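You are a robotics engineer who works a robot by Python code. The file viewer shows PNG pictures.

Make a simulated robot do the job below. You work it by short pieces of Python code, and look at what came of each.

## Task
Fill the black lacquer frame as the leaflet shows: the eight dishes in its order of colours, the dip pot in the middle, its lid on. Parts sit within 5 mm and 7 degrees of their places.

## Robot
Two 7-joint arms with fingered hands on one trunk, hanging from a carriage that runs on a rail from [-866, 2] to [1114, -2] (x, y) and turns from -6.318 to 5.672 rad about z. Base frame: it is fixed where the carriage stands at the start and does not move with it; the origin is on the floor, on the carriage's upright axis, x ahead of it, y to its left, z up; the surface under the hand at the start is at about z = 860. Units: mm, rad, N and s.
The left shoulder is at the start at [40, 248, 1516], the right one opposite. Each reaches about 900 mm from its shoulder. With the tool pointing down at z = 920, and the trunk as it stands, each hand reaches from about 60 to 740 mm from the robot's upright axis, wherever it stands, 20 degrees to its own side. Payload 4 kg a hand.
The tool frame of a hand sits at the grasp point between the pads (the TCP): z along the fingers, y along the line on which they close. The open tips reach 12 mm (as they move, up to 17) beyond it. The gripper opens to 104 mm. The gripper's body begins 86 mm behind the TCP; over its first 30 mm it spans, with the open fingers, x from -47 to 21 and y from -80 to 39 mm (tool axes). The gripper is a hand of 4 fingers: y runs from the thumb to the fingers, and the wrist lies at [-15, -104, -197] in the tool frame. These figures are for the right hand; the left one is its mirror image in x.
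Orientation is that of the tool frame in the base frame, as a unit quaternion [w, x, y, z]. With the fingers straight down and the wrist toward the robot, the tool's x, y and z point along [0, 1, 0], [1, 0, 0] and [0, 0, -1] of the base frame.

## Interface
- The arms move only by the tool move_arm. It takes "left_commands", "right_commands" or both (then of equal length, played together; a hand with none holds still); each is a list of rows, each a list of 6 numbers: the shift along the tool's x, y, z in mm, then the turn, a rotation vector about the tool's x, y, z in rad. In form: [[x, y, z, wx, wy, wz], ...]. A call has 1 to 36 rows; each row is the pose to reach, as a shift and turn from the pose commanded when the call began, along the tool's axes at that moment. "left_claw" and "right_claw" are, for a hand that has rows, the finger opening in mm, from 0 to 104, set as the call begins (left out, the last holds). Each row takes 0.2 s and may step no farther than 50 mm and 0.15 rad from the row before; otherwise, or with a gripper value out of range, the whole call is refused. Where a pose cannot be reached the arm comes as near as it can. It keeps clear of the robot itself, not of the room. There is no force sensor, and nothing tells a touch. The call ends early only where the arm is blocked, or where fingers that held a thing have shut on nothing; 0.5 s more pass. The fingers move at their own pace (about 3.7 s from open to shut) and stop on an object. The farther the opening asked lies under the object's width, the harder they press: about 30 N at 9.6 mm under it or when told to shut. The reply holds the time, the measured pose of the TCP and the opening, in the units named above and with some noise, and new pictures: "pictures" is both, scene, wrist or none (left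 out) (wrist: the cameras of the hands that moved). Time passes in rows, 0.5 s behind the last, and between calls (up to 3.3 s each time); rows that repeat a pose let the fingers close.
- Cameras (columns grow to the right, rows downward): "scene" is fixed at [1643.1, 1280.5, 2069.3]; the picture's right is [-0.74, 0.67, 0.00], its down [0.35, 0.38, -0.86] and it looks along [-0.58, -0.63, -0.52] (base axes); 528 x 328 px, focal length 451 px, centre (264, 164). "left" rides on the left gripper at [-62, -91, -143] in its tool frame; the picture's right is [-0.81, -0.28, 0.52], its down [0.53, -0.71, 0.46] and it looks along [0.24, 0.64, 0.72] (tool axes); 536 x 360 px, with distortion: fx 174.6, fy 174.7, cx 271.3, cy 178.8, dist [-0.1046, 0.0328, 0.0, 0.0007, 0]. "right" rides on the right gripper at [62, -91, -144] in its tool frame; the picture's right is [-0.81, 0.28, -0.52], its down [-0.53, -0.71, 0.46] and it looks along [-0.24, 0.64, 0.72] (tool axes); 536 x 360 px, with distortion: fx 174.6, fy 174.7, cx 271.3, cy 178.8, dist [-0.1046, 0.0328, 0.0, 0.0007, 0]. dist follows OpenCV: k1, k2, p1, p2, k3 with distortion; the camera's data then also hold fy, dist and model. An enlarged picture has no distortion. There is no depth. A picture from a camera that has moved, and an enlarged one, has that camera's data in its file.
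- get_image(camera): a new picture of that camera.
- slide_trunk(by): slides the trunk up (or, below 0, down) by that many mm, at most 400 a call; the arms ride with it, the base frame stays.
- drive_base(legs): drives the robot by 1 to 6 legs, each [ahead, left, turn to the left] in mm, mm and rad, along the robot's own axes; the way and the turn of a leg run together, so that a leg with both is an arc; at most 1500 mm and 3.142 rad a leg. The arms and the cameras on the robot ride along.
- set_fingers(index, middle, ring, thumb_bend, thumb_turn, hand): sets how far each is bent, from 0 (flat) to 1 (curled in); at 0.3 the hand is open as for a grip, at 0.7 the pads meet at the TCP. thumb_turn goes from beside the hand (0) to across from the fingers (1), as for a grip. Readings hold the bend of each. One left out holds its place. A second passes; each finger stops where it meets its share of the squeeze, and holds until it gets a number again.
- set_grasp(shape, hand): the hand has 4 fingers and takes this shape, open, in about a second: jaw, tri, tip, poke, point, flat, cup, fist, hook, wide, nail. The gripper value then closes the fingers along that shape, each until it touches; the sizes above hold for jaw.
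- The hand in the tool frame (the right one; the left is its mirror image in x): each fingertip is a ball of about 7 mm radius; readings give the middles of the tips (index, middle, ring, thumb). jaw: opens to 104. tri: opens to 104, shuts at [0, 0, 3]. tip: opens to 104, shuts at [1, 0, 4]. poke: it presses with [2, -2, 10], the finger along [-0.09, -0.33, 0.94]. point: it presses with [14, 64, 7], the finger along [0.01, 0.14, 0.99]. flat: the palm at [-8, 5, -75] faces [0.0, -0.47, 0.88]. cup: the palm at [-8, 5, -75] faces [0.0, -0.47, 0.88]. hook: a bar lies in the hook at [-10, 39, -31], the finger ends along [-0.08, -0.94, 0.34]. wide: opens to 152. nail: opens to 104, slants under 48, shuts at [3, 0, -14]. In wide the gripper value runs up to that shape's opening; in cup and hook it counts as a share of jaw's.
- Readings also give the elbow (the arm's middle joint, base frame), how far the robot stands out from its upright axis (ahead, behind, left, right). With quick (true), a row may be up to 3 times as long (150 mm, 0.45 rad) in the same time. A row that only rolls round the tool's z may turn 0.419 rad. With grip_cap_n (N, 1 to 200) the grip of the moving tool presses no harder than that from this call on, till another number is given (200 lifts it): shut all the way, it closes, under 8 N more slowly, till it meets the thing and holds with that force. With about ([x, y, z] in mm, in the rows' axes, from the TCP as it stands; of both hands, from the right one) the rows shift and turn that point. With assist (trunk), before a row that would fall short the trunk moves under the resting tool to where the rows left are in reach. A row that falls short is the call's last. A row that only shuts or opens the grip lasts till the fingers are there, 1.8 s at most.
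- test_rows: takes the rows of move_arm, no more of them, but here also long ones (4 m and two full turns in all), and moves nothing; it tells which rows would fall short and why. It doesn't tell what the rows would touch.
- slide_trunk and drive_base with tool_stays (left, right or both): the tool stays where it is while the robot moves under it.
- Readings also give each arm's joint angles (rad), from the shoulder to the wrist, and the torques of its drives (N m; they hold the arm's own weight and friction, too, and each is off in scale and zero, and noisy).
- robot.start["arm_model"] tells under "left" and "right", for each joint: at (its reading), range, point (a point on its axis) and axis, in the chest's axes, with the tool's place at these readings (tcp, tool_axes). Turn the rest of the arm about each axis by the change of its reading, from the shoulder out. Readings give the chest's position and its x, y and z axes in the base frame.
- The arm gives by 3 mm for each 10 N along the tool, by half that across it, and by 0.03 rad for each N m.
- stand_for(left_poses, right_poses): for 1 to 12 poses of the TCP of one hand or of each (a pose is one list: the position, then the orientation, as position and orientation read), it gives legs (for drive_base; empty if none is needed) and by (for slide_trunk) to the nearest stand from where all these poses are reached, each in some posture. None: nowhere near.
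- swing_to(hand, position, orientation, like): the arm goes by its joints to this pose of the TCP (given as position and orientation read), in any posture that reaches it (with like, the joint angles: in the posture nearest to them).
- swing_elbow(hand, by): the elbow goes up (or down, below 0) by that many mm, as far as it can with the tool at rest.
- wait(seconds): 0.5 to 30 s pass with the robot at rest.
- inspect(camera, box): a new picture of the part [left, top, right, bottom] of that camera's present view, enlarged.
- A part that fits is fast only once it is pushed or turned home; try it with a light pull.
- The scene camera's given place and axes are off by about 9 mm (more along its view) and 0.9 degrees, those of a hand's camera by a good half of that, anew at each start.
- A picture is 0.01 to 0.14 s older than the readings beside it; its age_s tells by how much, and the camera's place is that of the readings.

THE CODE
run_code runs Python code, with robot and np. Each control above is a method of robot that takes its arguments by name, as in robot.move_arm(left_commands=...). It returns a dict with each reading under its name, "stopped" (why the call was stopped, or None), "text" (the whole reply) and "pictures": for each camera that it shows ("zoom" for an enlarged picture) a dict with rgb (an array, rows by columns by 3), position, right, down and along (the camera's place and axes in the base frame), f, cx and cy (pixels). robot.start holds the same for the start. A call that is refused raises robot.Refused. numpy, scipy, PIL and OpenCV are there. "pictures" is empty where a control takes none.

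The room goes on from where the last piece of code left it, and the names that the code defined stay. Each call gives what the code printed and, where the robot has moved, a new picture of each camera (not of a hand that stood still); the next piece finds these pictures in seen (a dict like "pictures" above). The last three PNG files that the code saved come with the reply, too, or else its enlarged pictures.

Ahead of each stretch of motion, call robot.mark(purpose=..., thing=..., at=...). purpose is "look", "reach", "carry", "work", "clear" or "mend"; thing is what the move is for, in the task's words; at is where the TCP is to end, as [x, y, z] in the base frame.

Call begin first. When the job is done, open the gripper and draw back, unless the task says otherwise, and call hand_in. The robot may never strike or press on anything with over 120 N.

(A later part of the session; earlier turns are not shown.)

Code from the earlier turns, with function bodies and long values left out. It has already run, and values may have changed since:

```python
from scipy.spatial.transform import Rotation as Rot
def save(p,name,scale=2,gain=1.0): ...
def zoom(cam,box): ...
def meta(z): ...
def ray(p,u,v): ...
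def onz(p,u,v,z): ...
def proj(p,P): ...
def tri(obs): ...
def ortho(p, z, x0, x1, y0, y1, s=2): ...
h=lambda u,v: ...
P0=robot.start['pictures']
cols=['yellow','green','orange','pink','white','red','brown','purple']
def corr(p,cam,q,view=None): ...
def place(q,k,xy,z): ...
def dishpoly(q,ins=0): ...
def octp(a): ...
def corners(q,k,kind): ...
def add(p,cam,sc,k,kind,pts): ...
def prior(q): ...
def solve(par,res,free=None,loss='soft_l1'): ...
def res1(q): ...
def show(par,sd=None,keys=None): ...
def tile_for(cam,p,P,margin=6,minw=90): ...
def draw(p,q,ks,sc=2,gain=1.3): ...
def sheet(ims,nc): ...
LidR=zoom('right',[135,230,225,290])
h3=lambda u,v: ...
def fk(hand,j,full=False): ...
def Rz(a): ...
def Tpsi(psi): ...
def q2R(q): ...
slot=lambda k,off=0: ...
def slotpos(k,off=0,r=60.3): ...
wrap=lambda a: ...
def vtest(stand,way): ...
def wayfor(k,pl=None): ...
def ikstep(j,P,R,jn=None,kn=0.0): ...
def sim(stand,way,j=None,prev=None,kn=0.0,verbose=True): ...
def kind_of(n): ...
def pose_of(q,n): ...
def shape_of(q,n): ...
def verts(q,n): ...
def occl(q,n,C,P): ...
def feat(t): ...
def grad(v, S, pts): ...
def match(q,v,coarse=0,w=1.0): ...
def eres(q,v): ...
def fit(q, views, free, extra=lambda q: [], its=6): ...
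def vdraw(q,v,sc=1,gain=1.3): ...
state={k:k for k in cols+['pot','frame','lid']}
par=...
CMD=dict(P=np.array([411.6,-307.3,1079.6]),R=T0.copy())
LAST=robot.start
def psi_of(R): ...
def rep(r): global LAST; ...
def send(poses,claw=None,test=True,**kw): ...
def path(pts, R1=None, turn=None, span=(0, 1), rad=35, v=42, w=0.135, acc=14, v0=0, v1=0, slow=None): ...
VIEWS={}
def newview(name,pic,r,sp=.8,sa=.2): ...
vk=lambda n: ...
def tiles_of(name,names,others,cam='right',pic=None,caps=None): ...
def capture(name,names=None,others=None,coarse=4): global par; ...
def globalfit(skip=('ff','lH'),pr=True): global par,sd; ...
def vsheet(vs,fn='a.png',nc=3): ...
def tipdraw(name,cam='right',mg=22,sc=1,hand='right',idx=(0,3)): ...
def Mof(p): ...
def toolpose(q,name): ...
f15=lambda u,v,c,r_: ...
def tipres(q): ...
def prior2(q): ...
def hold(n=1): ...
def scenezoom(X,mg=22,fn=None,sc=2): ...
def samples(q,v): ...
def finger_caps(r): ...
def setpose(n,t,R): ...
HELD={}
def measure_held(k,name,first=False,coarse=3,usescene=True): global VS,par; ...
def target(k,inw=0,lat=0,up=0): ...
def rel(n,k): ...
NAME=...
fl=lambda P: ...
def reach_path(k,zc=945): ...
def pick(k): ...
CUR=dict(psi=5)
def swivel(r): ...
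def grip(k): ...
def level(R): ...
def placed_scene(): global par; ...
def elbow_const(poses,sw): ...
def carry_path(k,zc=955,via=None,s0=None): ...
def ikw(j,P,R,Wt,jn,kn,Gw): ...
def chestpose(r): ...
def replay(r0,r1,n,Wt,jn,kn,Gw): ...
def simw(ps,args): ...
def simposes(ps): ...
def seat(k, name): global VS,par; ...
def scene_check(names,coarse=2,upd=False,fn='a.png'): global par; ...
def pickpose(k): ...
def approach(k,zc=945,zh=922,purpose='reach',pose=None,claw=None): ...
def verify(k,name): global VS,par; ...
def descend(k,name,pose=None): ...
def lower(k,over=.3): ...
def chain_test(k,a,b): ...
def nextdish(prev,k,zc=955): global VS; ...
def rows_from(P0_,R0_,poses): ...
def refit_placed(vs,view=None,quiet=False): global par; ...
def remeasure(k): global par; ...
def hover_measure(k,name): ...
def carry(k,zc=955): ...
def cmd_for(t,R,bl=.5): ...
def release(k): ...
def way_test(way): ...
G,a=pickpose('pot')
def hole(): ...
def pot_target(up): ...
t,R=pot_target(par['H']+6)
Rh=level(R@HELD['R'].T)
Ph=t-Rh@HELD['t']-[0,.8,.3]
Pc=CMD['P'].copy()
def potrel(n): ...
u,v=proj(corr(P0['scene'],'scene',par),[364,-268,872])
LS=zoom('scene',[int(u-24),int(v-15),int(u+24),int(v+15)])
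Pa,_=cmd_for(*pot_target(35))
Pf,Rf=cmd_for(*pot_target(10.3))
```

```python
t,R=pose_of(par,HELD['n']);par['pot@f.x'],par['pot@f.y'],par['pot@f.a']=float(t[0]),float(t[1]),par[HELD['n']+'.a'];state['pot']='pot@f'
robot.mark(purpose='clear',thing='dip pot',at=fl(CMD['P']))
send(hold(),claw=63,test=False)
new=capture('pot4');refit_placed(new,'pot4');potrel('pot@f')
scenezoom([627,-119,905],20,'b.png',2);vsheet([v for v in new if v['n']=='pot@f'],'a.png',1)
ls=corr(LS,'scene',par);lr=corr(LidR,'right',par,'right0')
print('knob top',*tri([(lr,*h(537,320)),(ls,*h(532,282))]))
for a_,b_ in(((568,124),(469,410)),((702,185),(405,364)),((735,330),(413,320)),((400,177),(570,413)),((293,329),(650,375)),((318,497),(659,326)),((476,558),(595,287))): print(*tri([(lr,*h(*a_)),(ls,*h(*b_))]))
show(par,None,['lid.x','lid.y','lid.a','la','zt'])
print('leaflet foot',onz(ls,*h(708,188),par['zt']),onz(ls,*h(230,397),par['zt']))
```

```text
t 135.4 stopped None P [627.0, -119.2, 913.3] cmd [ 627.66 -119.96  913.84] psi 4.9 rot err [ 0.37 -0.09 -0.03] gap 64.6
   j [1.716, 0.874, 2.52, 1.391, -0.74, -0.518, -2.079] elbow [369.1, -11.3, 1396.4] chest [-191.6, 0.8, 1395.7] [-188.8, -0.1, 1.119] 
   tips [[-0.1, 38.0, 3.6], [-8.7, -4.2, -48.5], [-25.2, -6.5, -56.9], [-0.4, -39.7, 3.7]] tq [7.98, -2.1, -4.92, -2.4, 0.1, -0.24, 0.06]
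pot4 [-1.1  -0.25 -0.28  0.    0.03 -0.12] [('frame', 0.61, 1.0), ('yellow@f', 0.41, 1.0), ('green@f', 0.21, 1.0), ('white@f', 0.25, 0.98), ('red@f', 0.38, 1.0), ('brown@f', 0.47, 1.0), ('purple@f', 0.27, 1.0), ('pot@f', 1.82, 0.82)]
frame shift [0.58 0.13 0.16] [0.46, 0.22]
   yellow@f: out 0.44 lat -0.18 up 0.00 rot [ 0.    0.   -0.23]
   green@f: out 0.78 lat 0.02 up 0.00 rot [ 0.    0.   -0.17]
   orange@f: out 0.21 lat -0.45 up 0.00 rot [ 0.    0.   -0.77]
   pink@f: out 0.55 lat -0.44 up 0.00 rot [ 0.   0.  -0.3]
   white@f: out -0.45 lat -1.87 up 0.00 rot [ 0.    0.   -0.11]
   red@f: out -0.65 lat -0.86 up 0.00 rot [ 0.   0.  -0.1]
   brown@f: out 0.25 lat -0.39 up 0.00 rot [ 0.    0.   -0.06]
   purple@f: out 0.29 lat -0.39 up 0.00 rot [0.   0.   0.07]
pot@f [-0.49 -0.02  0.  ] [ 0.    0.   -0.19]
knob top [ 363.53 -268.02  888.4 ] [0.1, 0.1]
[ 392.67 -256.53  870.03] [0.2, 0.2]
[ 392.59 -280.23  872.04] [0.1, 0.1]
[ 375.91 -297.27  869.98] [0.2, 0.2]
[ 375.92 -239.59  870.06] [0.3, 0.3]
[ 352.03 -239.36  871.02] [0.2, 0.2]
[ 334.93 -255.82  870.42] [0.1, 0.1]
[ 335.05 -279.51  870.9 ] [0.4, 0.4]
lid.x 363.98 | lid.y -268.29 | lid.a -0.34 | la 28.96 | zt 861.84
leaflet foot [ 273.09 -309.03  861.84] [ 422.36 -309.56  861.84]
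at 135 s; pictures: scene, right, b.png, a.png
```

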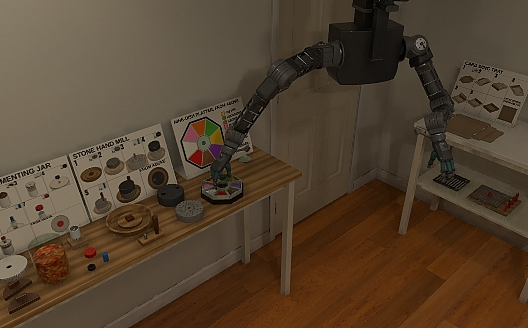

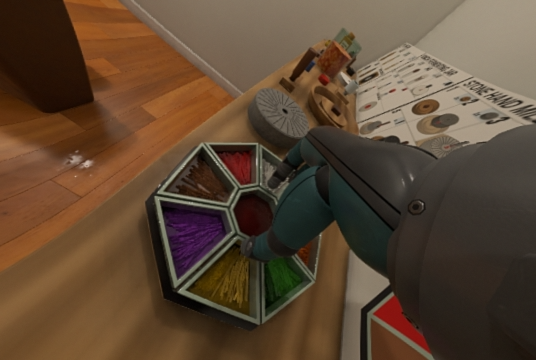

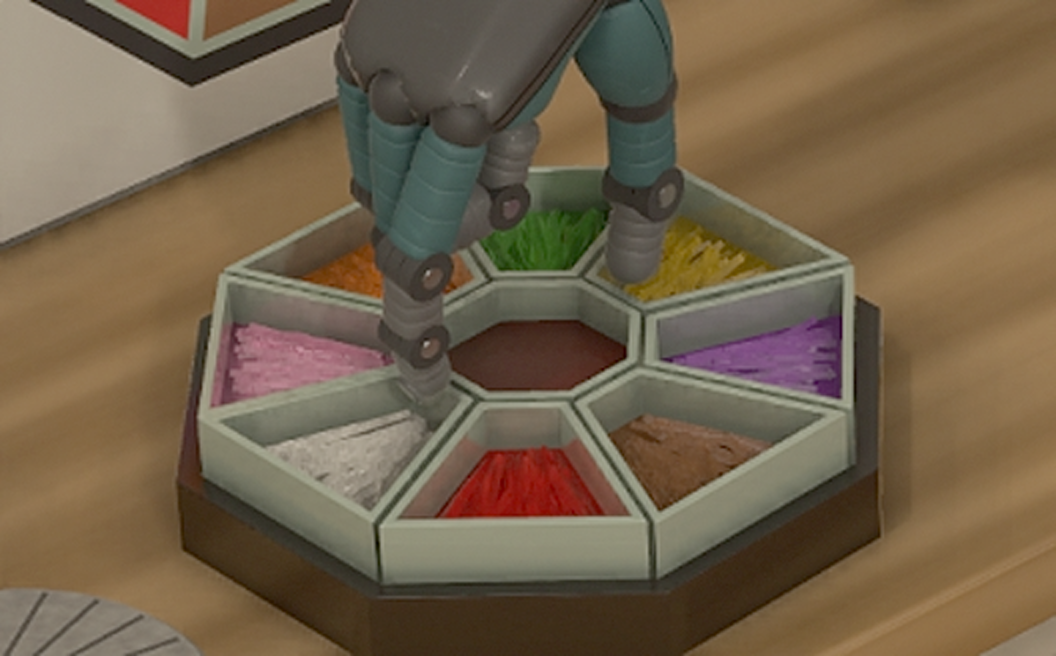

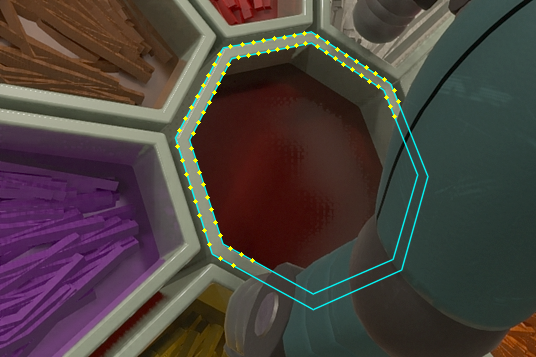

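```python
par['lH']=8.4
def lidpose(): return np.array([par['lid.x'],par['lid.y'],886.6]),2.
approach('lid',zc=942,zh=916,pose=lidpose())
sv=placed_scene();refit_placed(sv);potrel('pot@f')
if verify('lid','lid0'):
    G,a=lidpose();P,R=toolpose(par,'lid0');e=.5*(P-CMD['P'])+.5*np.array([-.3,0,0]);print('hover offset',P-CMD['P'])
    send(path([G-e],Tpsi(a),v=9,acc=6),claw=32)
    verify('lid','lid0b');P,R=toolpose(par,'lid0b');print('tool',P,'want',lidpose())
    scenezoom(G,16,'b.png',2)
```

```text
sim rows 12 elbow nearest wall [ 366.    5. 1397.] end j [ 0.99  0.52  2.51  2.02 -0.2  -1.49 -1.91]
t 138.3 stopped None P [364.7, -267.7, 915.7] cmd [ 363.48 -268.79  916.  ] psi 2.1 rot err [ 0.   -0.16  0.11] gap 64.6
   j [1.642, 1.121, 2.445, 2.007, -0.56, -1.225, -2.557] elbow [371.7, -91.9, 1385.1] chest [-191.2, -0.1, 1398.6] [-188.8, -0.1, 1.119] 
   tips [[-0.1, 38.0, 3.6], [-8.7, -4.2, -48.5], [-25.7, -6.4, -55.0], [-0.4, -39.7, 3.7]] tq [1.57, -1.22, -5.68, 1.35, 0.13, -0.35, 0.07]
frame shift [0.49 0.04 0.05] [0.14]
   yellow@f: out 0.27 lat -0.14 up 0.00 rot [ 0.    0.   -0.15]
   green@f: out 0.59 lat 0.20 up 0.00 rot [ 0.    0.   -0.09]
   orange@f: out 0.21 lat -0.07 up 0.00 rot [ 0.    0.   -0.65]
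   pink@f: out 0.53 lat -0.19 up 0.00 rot [ 0.    0.   -0.21]
   white@f: out -0.33 lat -1.71 up 0.00 rot [ 0.    0.   -0.02]
   red@f: out -0.48 lat -0.75 up 0.00 rot [ 0.    0.   -0.01]
   brown@f: out 0.36 lat -0.34 up 0.00 rot [0.   0.   0.04]
   purple@f: out 0.31 lat -0.33 up 0.00 rot [0.   0.   0.14]
pot@f [-0.48 -0.03  0.  ] [ 0.    0.   -0.11]
lid0 [-0.12  0.65  0.    0.08  0.05 -0.01] [('frame', 0.5, 1.0), ('yellow@f', 0.18, 1.0), ('green@f', 0.46, 1.0), ('orange@f', 0.45, 1.0), ('pink@f', 0.54, 1.0), ('white@f', 0.25, 0.99), ('red@f', 0.23, 1.0), ('brown@f', 0.61, 1.0), ('purple@f', 0.73, 1.0), ('pot@f', 0.31, 1.0)]
verify lid [-0.17 -0.53  0.21] [(1.0, 0.33), (0.95, 0.57)]
hover offset [ 1.41  0.65 -0.17]
t 139.7 stopped None P [363.5, -268.3, 885.2] cmd [ 363.25 -269.15  886.69] psi 2.1 rot err [ 0.   -0.16  0.11] gap 29.5
   j [1.707, 1.262, 2.499, 1.941, -0.578, -1.145, -2.698] elbow [369.5, -133.8, 1383.4] chest [-191.4, 0.6, 1397.1] [-188.8, -0.1, 1.119] 
   tips [[0.6, 23.2, 4.1], [-9.0, -4.2, -47.0], [-25.7, -6.4, -55.0], [0.3, -24.4, 3.4]] tq [0.22, -1.77, -4.96, 0.82, -0.01, -0.38, 0.09]
lid0b [-0.33  0.27 -0.17 -0.01  0.02 -0.  ] [('frame', 0.74, 1.0), ('yellow@f', 0.31, 1.0), ('green@f', 0.33, 1.0), ('orange@f', 0.48, 1.0), ('pink@f', 0.45, 1.0), ('white@f', 0.56, 1.0), ('red@f', 0.29, 1.0), ('brown@f', 0.25, 1.0), ('purple@f', 0.62, 1.0), ('pot@f', 0.41, 1.0)]
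verify lid [ 0.    0.05 -0.14] [(0.9, 0.49), (0.91, 0.37)]
tool [ 362.72 -267.75  886.48] want (array([ 363.81, -268.78,  886.6 ]), 2.0)
at 140 s; pictures: scene, right, c.png, b.png
```

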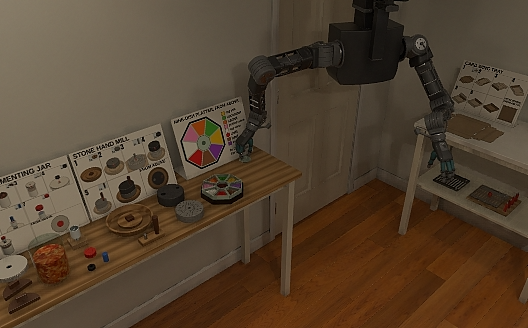

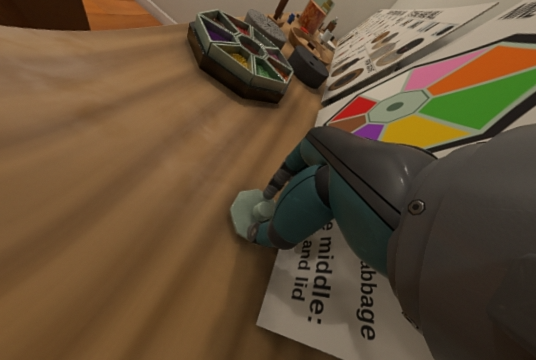

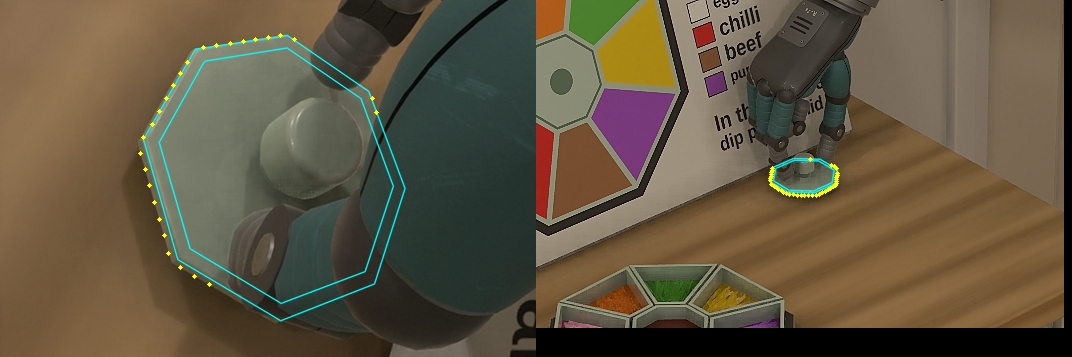

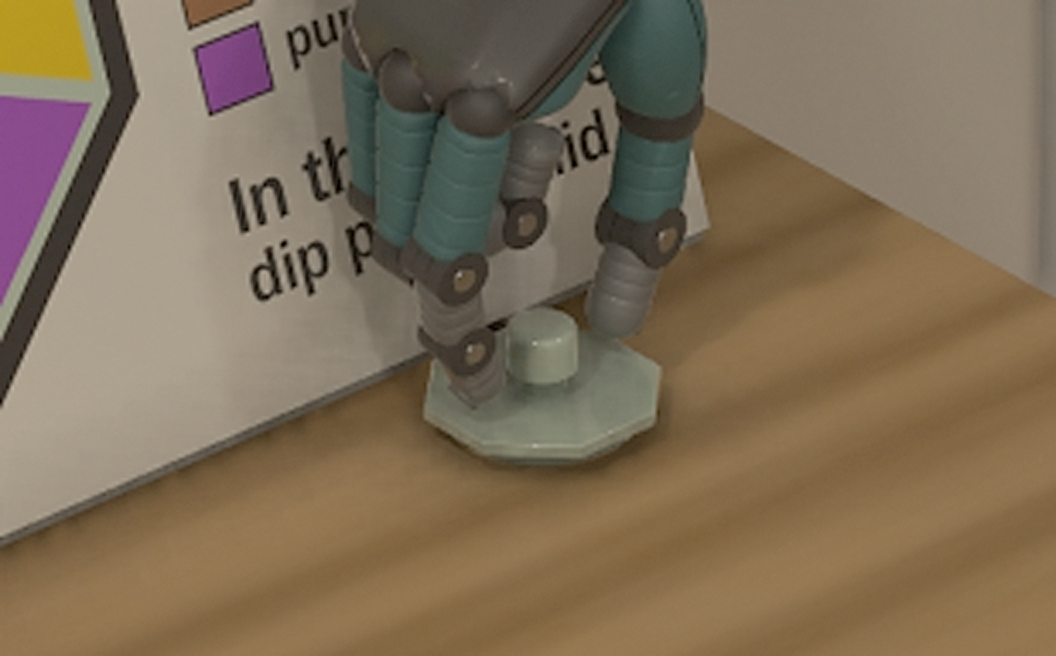

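```python
send([(CMD['P']+[1.2,-1.1,0],CMD['R'])]*6,claw=0,grip_cap_n=8,test=False)
new,hv=measure_held('lid','lid1',first=True,coarse=2);scenezoom(G,16,'b.png',2)
```

```text
t 141.4 stopped None P [364.8, -269.4, 886.1] cmd [ 364.45 -270.25  886.69] psi 2.1 rot err [ 0.   -0.16  0.11] gap 11.2
   j [1.749, 1.281, 2.471, 1.936, -0.588, -1.131, -2.714] elbow [368.0, -141.8, 1384.3] chest [-192.2, -0.1, 1395.9] [-188.8, -0.1, 1.119] 
   tips [[0.7, 11.7, 4.0], [-7.6, -4.0, -52.8], [-24.7, -6.5, -62.4], [0.0, -16.1, 2.9]] tq [0.18, -2.31, -4.82, 0.8, 0.06, -0.48, 0.09]
lid1 [ 0.31  0.68  0.19  0.04  0.03 -0.16] [('frame', 0.8, 1.0), ('yellow@f', 0.22, 1.0), ('green@f', 0.29, 1.0), ('orange@f', 0.34, 1.0), ('pink@f', 0.73, 1.0), ('white@f', 0.58, 1.0), ('red@f', 0.31, 1.0), ('brown@f', 0.27, 1.0), ('purple@f', 0.68, 1.0), ('pot@f', 0.42, 1.0)]
lid@hlid1.x 363.25±0.11 | lid@hlid1.y -268.52±0.11 | lid@hlid1.z 862.65±0.15 | lid@hlid1.a 0.27±0.52 | lid@hlid1.rx -0.13±0.43 | lid@hlid1.ry -0.06±0.33
in hand [ 0.32 -0.73 22.96] up [ 0.  0. -1.] yaw -1.79 | tool-cmd [-0.55  1.41 -1.07] [ 0.05 -0.22  0.07]
at 141 s; pictures: scene, right, a.png, b.png
```

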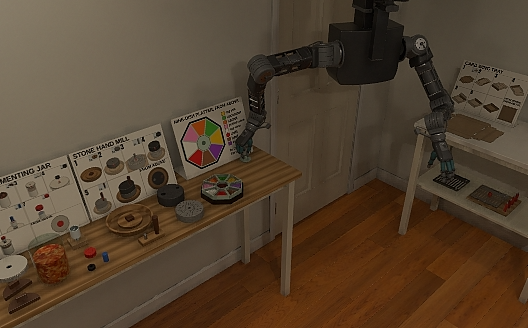

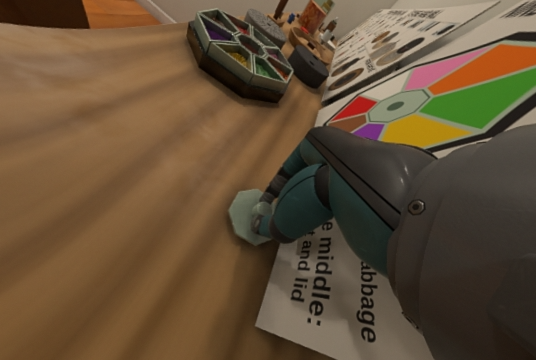

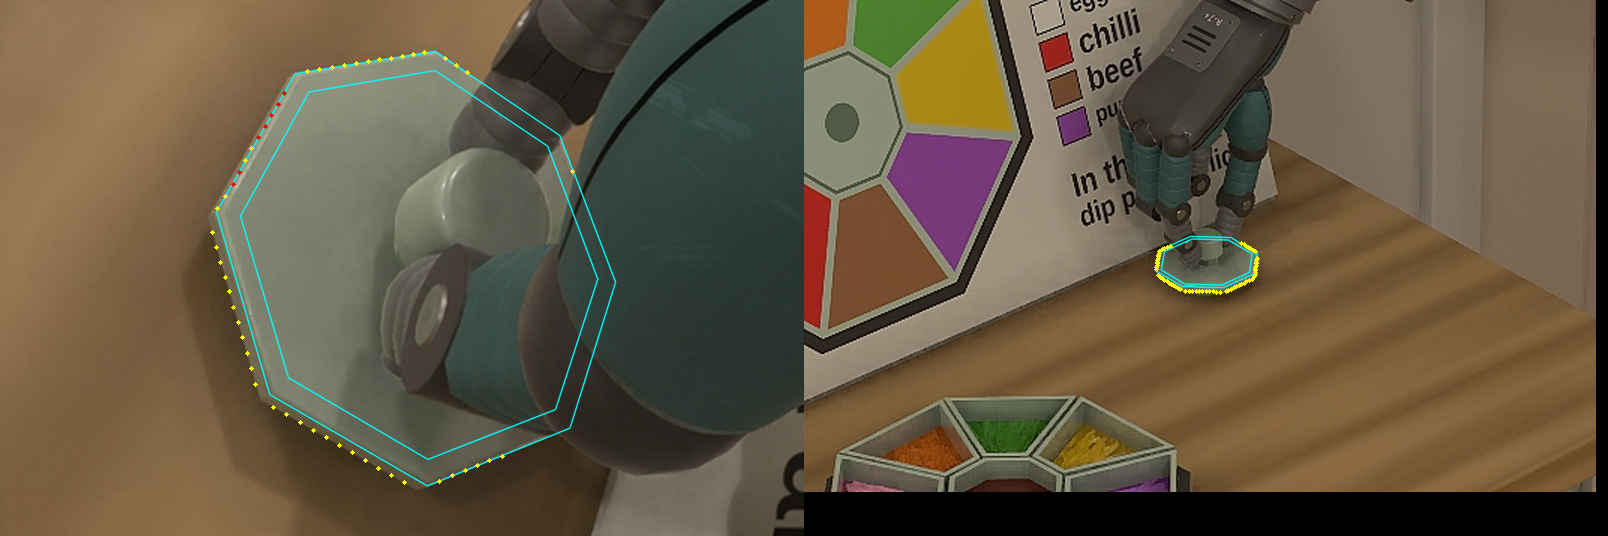

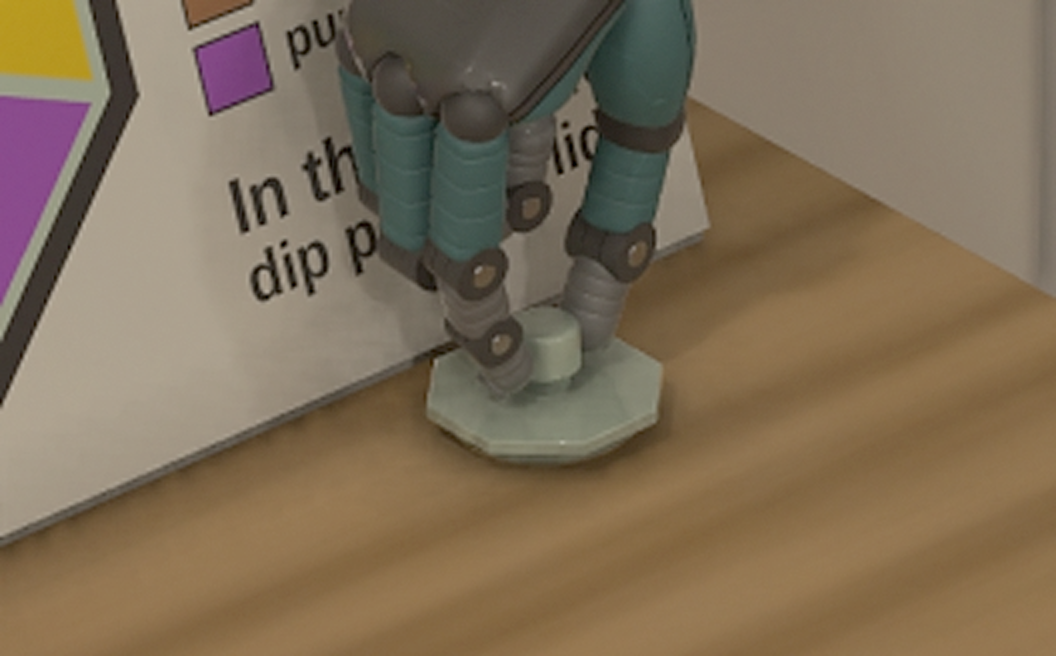

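```python
H1=dict(HELD);hv1=hv
def lid_target(up):
    t,R=pose_of(par,'pot@f');return t+[0,0,par['pH']+3-par['lH']+up],R
def lidrel(t,R):
    t0,R0=lid_target(0);print('lid vs seat',t-t0,np.degrees(Rot.from_matrix(R0.T@R).as_rotvec()))
t,R=lid_target(11);Rh=level(R@HELD['R'].T);Ph=t-Rh@HELD['t']-[-.8,.3,0];Pc=CMD['P'].copy()
robot.mark(purpose='carry',thing=NAME['lid'],at=fl(lid_target(0)[0]-Rh@HELD['t']))
send(path([[Pc[0],Pc[1]+3,935],[Ph[0],Ph[1],950],Ph],Rh,span=(.15,.99),rad=25,acc=9,v=36,slow=(6,6)));CUR['psi']=7
new,hv=measure_held('lid','lid2',coarse=1.5);refit_placed(new,'lid2');lidrel(*pose_of(par,HELD['n']))
P,R=toolpose(par,'lid2');lidrel(P+R@H1['t'],R@H1['R']);print(P-CMD['P'])
scenezoom([627,-119,910],16,'b.png',2)
```

```text
t 144.8 stopped None P [628.1, -120.9, 932.1] cmd [ 627.77 -120.24  931.75] psi 6.5 rot err [-0. -0. -0.] gap 12.2
   j [1.854, 0.93, 2.487, 1.422, -0.787, -0.494, -2.171] elbow [370.6, -29.7, 1423.4] chest [-190.7, 0.8, 1397.1] [-188.8, -0.1, 1.119] 
   tips [[0.7, 11.7, 4.0], [-8.4, -3.0, -59.9], [-24.2, -4.4, -66.0], [0.7, -14.9, 2.6]] tq [7.53, -3.73, -4.36, -2.92, 0.11, -0.35, 0.07]
lid2 [ 1.   -0.4   0.33 -0.01  0.04 -0.02] [('frame', 0.9, 1.0), ('yellow@f', 0.26, 1.0), ('green@f', 0.37, 1.0), ('orange@f', 0.06, 1.0), ('white@f', 0.21, 0.98), ('red@f', 0.34, 0.95), ('brown@f', 0.55, 1.0), ('purple@f', 0.36, 1.0), ('pot@f', 0.63, 0.91)]
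lid@hlid2.x 628.16±0.11 | lid@hlid2.y -119.62±0.12 | lid@hlid2.z 910.02±0.15 | lid@hlid2.a 2.23±0.54 | lid@hlid2.rx 0.11±0.46 | lid@hlid2.ry 1.53±0.35
in hand [ 1.   -0.95 22.89] up [-0.01  0.03 -1.  ] yaw -4.32 | tool-cmd [ 1.38 -0.24  1.17] [-0.06 -0.18  0.07]
frame shift [0.6  0.12 0.15] [0.57, 0.24]
   yellow@f: out 0.47 lat -0.19 up 0.00 rot [ 0.    0.   -0.28]
   green@f: out 0.68 lat 0.01 up 0.00 rot [ 0.    0.   -0.11]
   orange@f: out 0.28 lat -0.41 up 0.00 rot [ 0.    0.   -0.69]
   pink@f: out 0.51 lat -0.44 up 0.00 rot [ 0.    0.   -0.29]
   white@f: out -0.37 lat -1.84 up 0.00 rot [ 0.    0.   -0.16]
   red@f: out -0.63 lat -0.78 up 0.00 rot [ 0.    0.   -0.12]
   brown@f: out 0.27 lat -0.36 up 0.00 rot [ 0.    0.   -0.04]
   purple@f: out 0.32 lat -0.37 up 0.00 rot [0.   0.   0.05]
lid vs seat [ 2.14  0.14 12.23] [ 0.15  1.53 -2.36]
lid vs seat [ 2.43 -0.5  12.13] [-0.24 -0.05  0.16]
[ 1.35 -0.25  1.13]
at 145 s; pictures: scene, right, a.png, b.png
```

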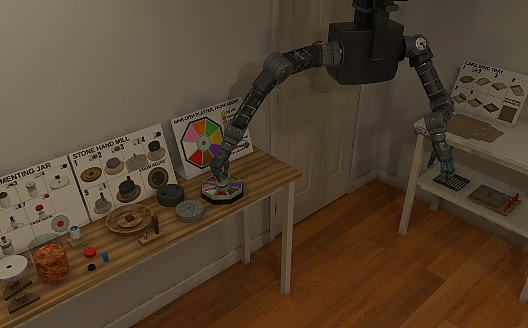

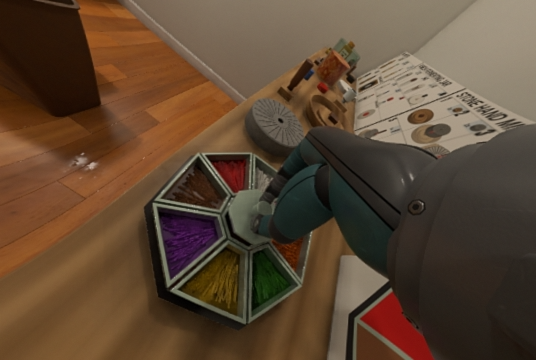

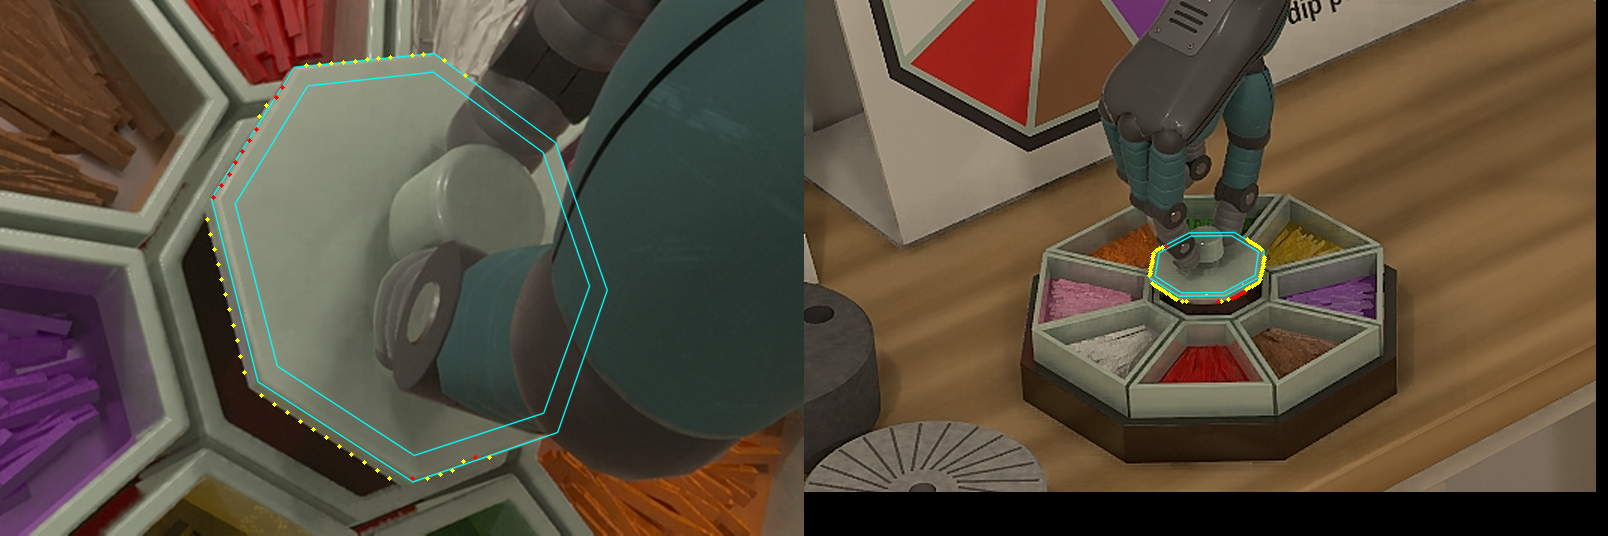

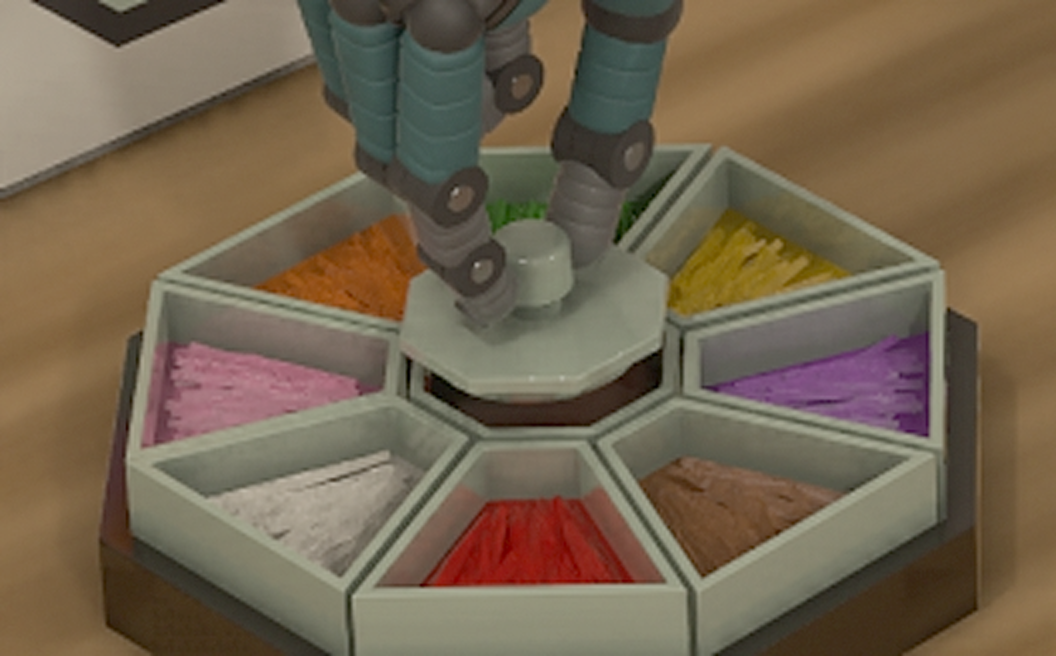

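```python
SET=np.array([-.6,-.1,0])
Pf,Rf=cmd_for(*lid_target(7.6))
send(path([Pf],Rf,v=5,acc=4))
new,hv=measure_held('lid','lid3',coarse=1.5);refit_placed(new,'lid3');lidrel(*pose_of(par,HELD['n']))
scenezoom([627,-119,910],16,'b.png',2)
```

```text
t 145.8 stopped None P [625.8, -121.2, 928.6] cmd [ 626.05 -120.42  927.74] psi 8.9 rot err [-0.06  0.2   0.06] gap 12.2
   j [1.815, 0.922, 2.498, 1.429, -0.747, -0.552, -2.222] elbow [369.5, -28.8, 1417.9] chest [-190.8, 0.8, 1397.1] [-188.8, -0.1, 1.119] 
   tips [[0.7, 11.7, 4.0], [-8.4, -3.0, -59.9], [-24.2, -4.4, -66.0], [0.7, -14.9, 2.6]] tq [7.97, -3.22, -4.49, -2.94, 0.05, -0.3, 0.13]
lid3 [-0.15 -1.42 -0.84 -0.14  0.13  0.15] [('frame', 0.97, 0.61), ('yellow@f', 0.29, 1.0), ('green@f', 0.29, 1.0), ('orange@f', 0.1, 1.0), ('white@f', 0.39, 0.98), ('red@f', 0.38, 1.0), ('brown@f', 0.48, 1.0), ('purple@f', 0.34, 1.0)]
lid@hlid3.x 624.60±0.11 | lid@hlid3.y -119.63±0.11 | lid@hlid3.z 904.39±0.15 | lid@hlid3.a 4.39±0.56 | lid@hlid3.rx -0.12±0.43 | lid@hlid3.ry 0.31±0.35
in hand [ 0.93 -0.98 22.75] up [-0.    0.03 -1.  ] yaw -4.20 | tool-cmd [-0.95  0.02 -0.58] [-0.01 -0.02 -0.26]
frame shift [0.43 0.03 0.15] [0.99, 0.2]
   yellow@f: out 0.23 lat -0.29 up 0.00 rot [ 0.    0.   -0.22]
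   green@f: out 0.36 lat 0.11 up 0.00 rot [ 0.    0.   -0.07]
   orange@f: out 0.19 lat -0.21 up 0.00 rot [ 0.   0.  -0.7]
   pink@f: out 0.57 lat -0.25 up 0.00 rot [ 0.    0.   -0.29]
   white@f: out -0.23 lat -1.70 up 0.00 rot [ 0.   0.  -0.1]
   red@f: out -0.41 lat -0.88 up 0.00 rot [ 0.    0.   -0.05]
   brown@f: out 0.34 lat -0.56 up 0.00 rot [ 0.  0. -0.]
   purple@f: out 0.24 lat -0.54 up 0.00 rot [0.   0.   0.11]
lid vs seat [-1.52  0.08  6.6 ] [-0.12  0.31 -0.2 ]
at 146 s; pictures: scene, right, a.png, b.png
```

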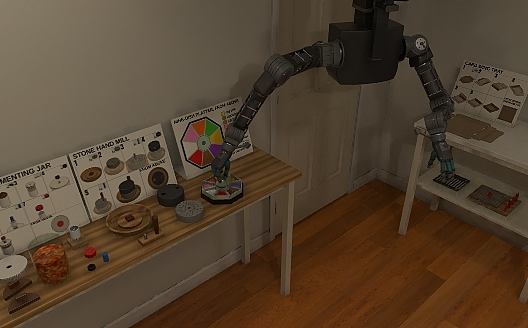

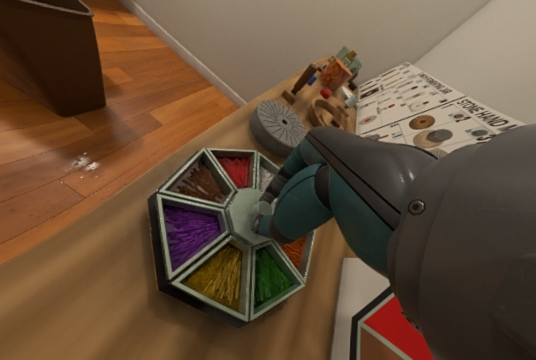

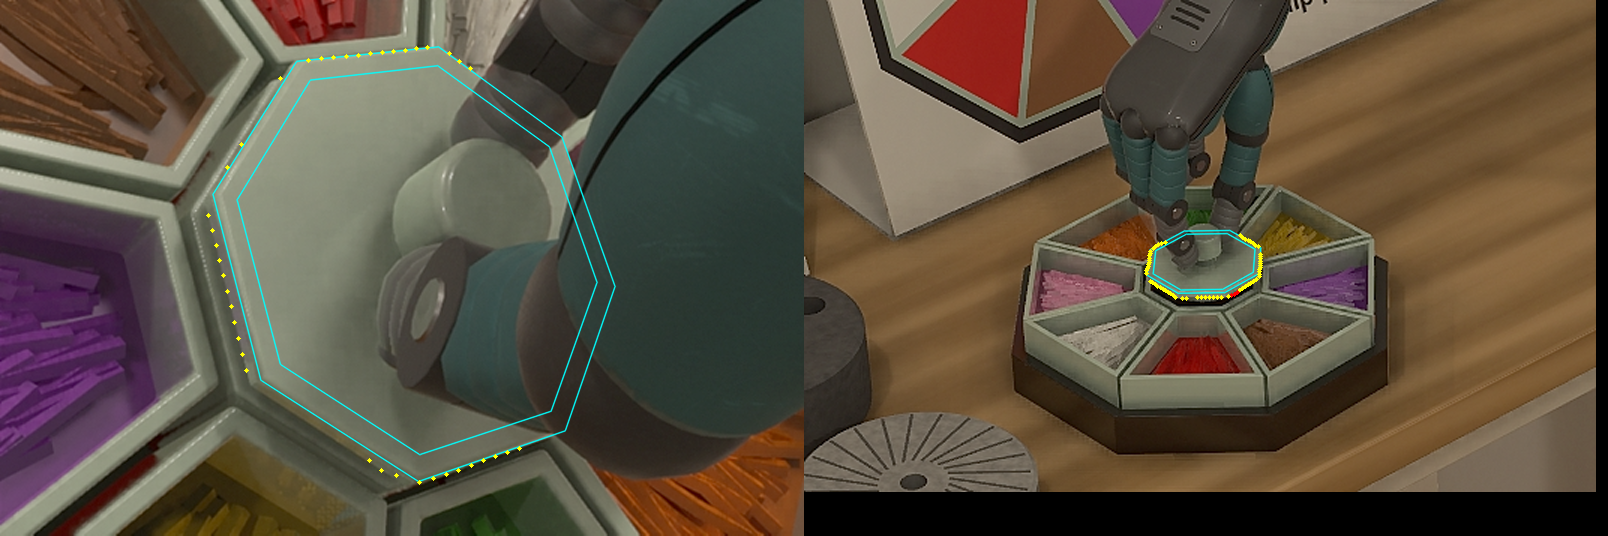

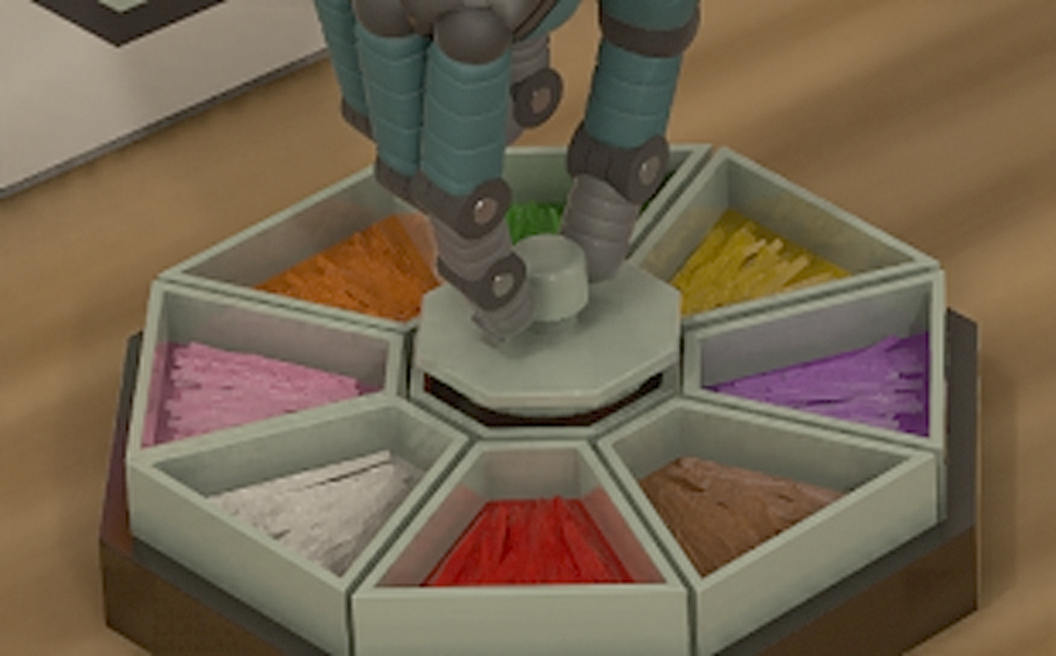

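```python
Pc=CMD['P'].copy();Rc=CMD['R']
send([(Pc+d,Rc) for d in np.array([[1.3,0,0],[1.4,0,-1.8],[1.4,0,-4.3],[1.4,0,-6.5],[1.4,0,-7.8]])])
new,hv=measure_held('lid','lid4',coarse=1.0);refit_placed(new,'lid4');lidrel(*pose_of(par,HELD['n']))
scenezoom([627,-119,910],16,'b.png',2)
```

```text
t 147.0 stopped None P [627.8, -120.8, 920.9] cmd [ 627.45 -120.42  919.94] psi 8.9 rot err [-0.06  0.2   0.06] gap 12.3
   j [1.784, 0.932, 2.525, 1.407, -0.742, -0.548, -2.222] elbow [375.5, -25.6, 1405.2] chest [-190.6, 0.8, 1397.2] [-188.8, -0.1, 1.119] 
   tips [[0.7, 11.7, 4.0], [-8.4, -3.0, -59.9], [-24.2, -4.4, -66.0], [0.7, -14.9, 2.6]] tq [6.62, -2.81, -3.66, -2.53, 0.11, -0.2, 0.03]
lid4 [ 0.8   0.74 -0.35  0.1  -0.03 -0.04] [('frame', 0.67, 0.69), ('yellow@f', 0.24, 1.0), ('green@f', 0.23, 1.0), ('white@f', 0.25, 0.96), ('red@f', 0.41, 1.0), ('brown@f', 0.44, 1.0), ('purple@f', 0.33, 1.0)]
lid@hlid4.x 626.69±0.21 | lid@hlid4.y -119.53±0.13 | lid@hlid4.z 896.92±0.27 | lid@hlid4.a 4.80±0.58 | lid@hlid4.rx 0.26±0.64 | lid@hlid4.ry -1.56±0.65
in hand [ 1.33 -0.87 24.05] up [-0.01 -0.   -1.  ] yaw -4.09 | tool-cmd [-0.35 -0.28  1.05] [-0.03 -0.05  0.02]
frame shift [0.52 0.11 0.06] [0.63, 0.15]
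   yellow@f: out 0.27 lat -0.22 up 0.00 rot [ 0.    0.   -0.14]
   green@f: out 0.50 lat 0.16 up 0.00 rot [ 0.    0.   -0.05]
   orange@f: out 0.25 lat -0.15 up 0.00 rot [ 0.    0.   -0.55]
   pink@f: out 0.57 lat -0.18 up 0.00 rot [ 0.    0.   -0.17]
   white@f: out -0.26 lat -1.67 up 0.00 rot [ 0.    0.   -0.07]
   red@f: out -0.45 lat -0.72 up 0.00 rot [0. 0. 0.]
   brown@f: out 0.34 lat -0.42 up 0.00 rot [0.   0.   0.05]
   purple@f: out 0.29 lat -0.45 up 0.00 rot [0.   0.   0.15]
lid vs seat [ 0.27 -0.07 -0.87] [ 0.27 -1.56  0.23]
at 147 s; pictures: scene, right, a.png, b.png
```

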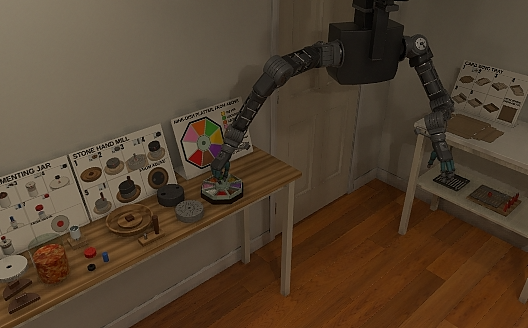

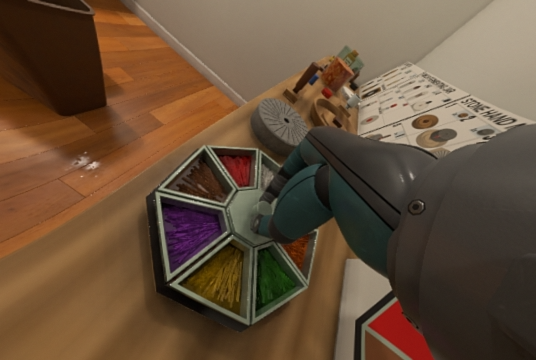

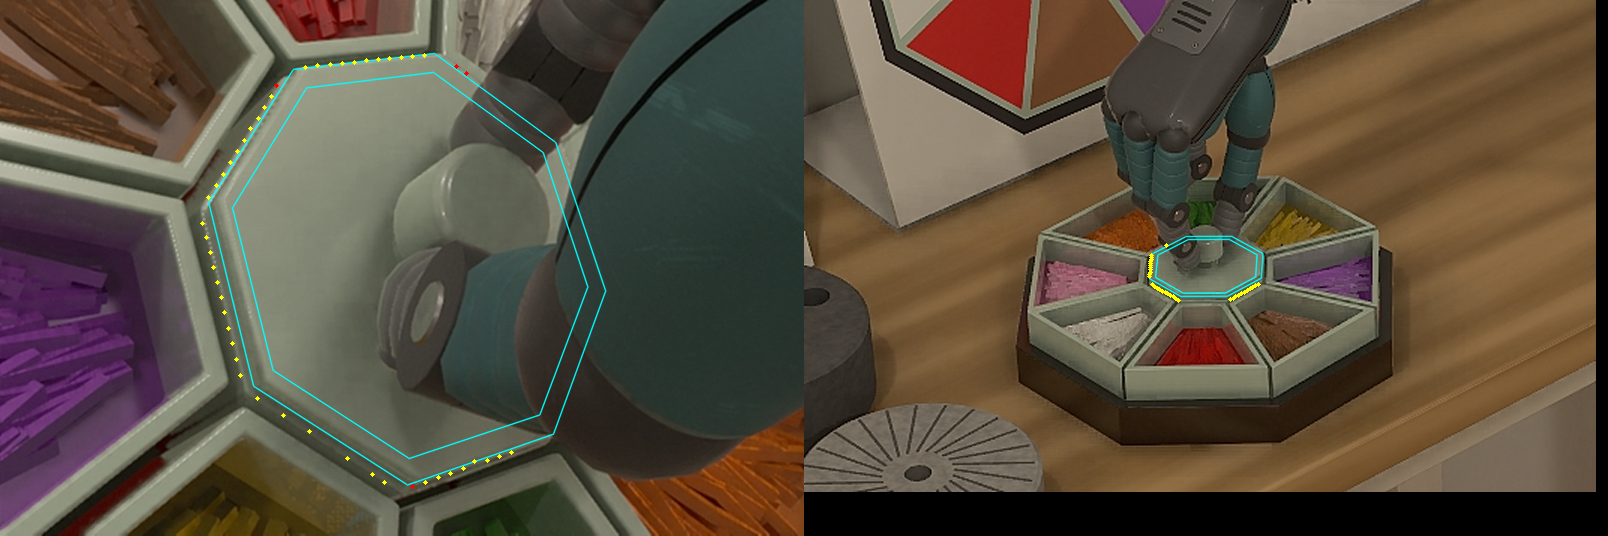

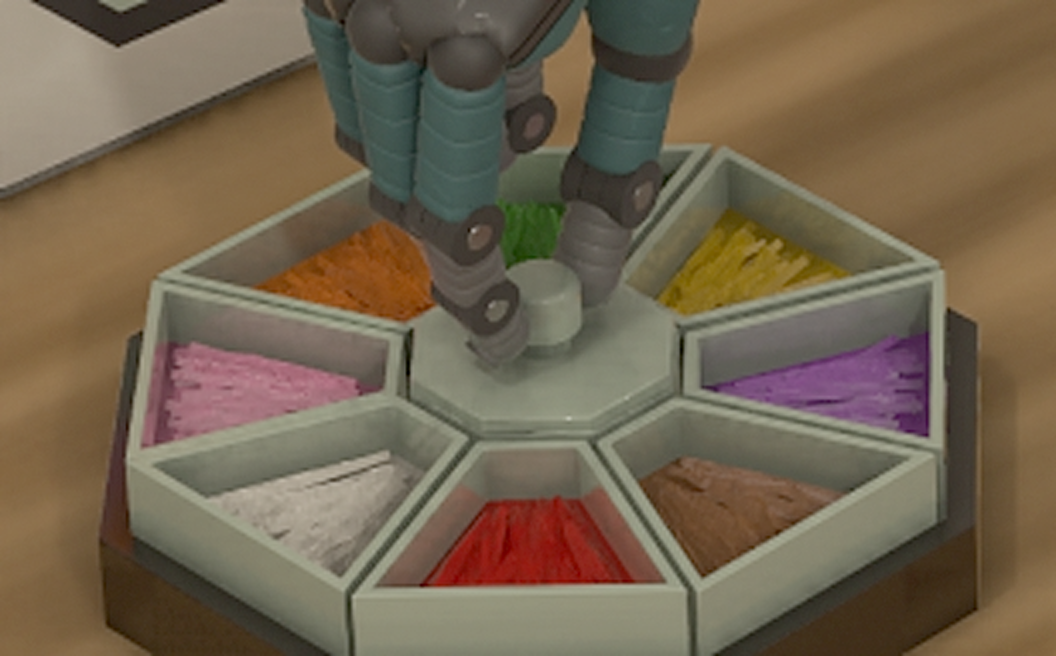

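```python
Pc=CMD['P'].copy()
robot.mark(purpose='work',thing=NAME['lid'],at=fl(Pc-[0,0,2.2]))
send([(Pc-[0,0,1.2],Rc),(Pc-[0,0,2.2],Rc)],test=False)
Zp=scenezoom([627,-119,910],16)
robot.mark(purpose='clear',thing=NAME['lid'],at=[520,-110,1050])
send([(Pc-[0,0,.8],Rc),(Pc,Rc),(Pc,Rc)],claw=34,test=False)
send(path([[Pc[0],Pc[1],985],[520,-110,1050]],Tpsi(5),span=(.2,.99),rad=30),claw=70)
t,R=lid_target(0);setpose('lid@e',t,R);state['lid']='lid@e'
new=capture('end',[n for n in state.values() if n not in('lid@e','pot@f')],state.values());st=state.pop('pot');refit_placed(new,'end');state['pot']=st
Ze=scenezoom([627,-119,910],16,'b.png',2)
pc=corr(VIEWS['end']['pic'],'right',par,'end');Te=tile_for('right',pc,verts(par,'frame'))
o=ortho(corr(Te,'right',par,'end'),903.2,507,747,-240,0,3.5)[::-1,::-1];save(np.ascontiguousarray(o),'a.png',1,1.4)
save(zoom('scene',[140,90,310,225]),'c.png',2,1.5)
```

```text
t 147.6 stopped None P [629.3, -119.9, 920.4] cmd [ 627.45 -120.42  917.74] psi 8.8 rot err [ 0.04 -0.04 -0.1 ] gap 12.8
   j [1.778, 0.934, 2.529, 1.403, -0.744, -0.548, -2.222] elbow [374.6, -29.2, 1409.8] chest [-190.5, 0.7, 1397.2] [-188.8, -0.1, 1.119] 
   tips [[0.7, 11.7, 4.0], [-8.4, -3.0, -59.9], [-24.2, -4.4, -66.0], [0.7, -14.9, 2.6]] tq [6.4, -2.43, -3.42, -2.29, -0.1, 0.0, 0.09]
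t 148.6 stopped None P [628.1, -120.9, 918.6] cmd [ 627.45 -120.42  919.94] psi 8.8 rot err [ 0.03  0.12 -0.1 ] gap 32.9
   j [1.778, 0.932, 2.531, 1.403, -0.744, -0.546, -2.222] elbow [374.6, -29.2, 1409.8] chest [-190.7, 0.8, 1397.1] [-188.8, -0.1, 1.119] 
   tips [[0.2, 23.8, 4.7], [-7.7, -3.7, -51.3], [-25.3, -5.7, -60.0], [0.3, -25.2, 2.9]] tq [7.81, -3.2, -4.36, -2.62, 0.09, -0.29, 0.09]
t 150.6 stopped None P [519.6, -110.7, 1050.5] cmd [ 520. -110. 1050.] psi 5.2 rot err [-0.08 -0.08  0.19] gap 70.2
   j [2.206, 0.559, 2.105, 2.061, -0.71, -0.719, -2.21] elbow [321.7, 39.2, 1541.8] chest [-191.9, 0.9, 1396.8] [-188.8, -0.1, 1.119] 
   tips [[0.0, 42.6, 4.1], [-8.6, -5.0, -47.7], [-24.7, -6.6, -56.7], [-0.2, -43.3, 3.1]] tq [7.54, -5.71, -5.46, -2.0, 0.09, -0.2, 0.11]
end [-0.23 -0.61  0.43  0.17  0.01  0.09] [('frame', 0.76, 0.55), ('yellow@f', 0.2, 1.0), ('green@f', 0.32, 0.9), ('orange@f', 0.47, 0.6), ('pink@f', 0.59, 0.82), ('white@f', 0.24, 0.91), ('red@f', 0.27, 1.0), ('brown@f', 0.53, 0.99), ('purple@f', 0.36, 1.0)]
frame shift [0.6  0.15 0.1 ] [0.35, 0.12]
   yellow@f: out 0.20 lat 0.01 up 0.00 rot [ 0.    0.   -0.16]
   green@f: out 0.60 lat 0.27 up 0.00 rot [ 0.    0.   -0.07]
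   orange@f: out 0.37 lat 0.00 up 0.00 rot [ 0.    0.   -0.66]
   pink@f: out 0.62 lat -0.41 up 0.00 rot [ 0.    0.   -0.11]
   white@f: out -0.26 lat -1.80 up 0.00 rot [ 0.    0.   -0.04]
   red@f: out -0.65 lat -0.77 up 0.00 rot [ 0.    0.   -0.02]
   brown@f: out 0.13 lat -0.36 up 0.00 rot [ 0.    0.   -0.05]
   purple@f: out 0.19 lat -0.25 up 0.00 rot [0.   0.   0.17]
at 151 s; pictures: scene, right, b.png, a.png, c.png
```

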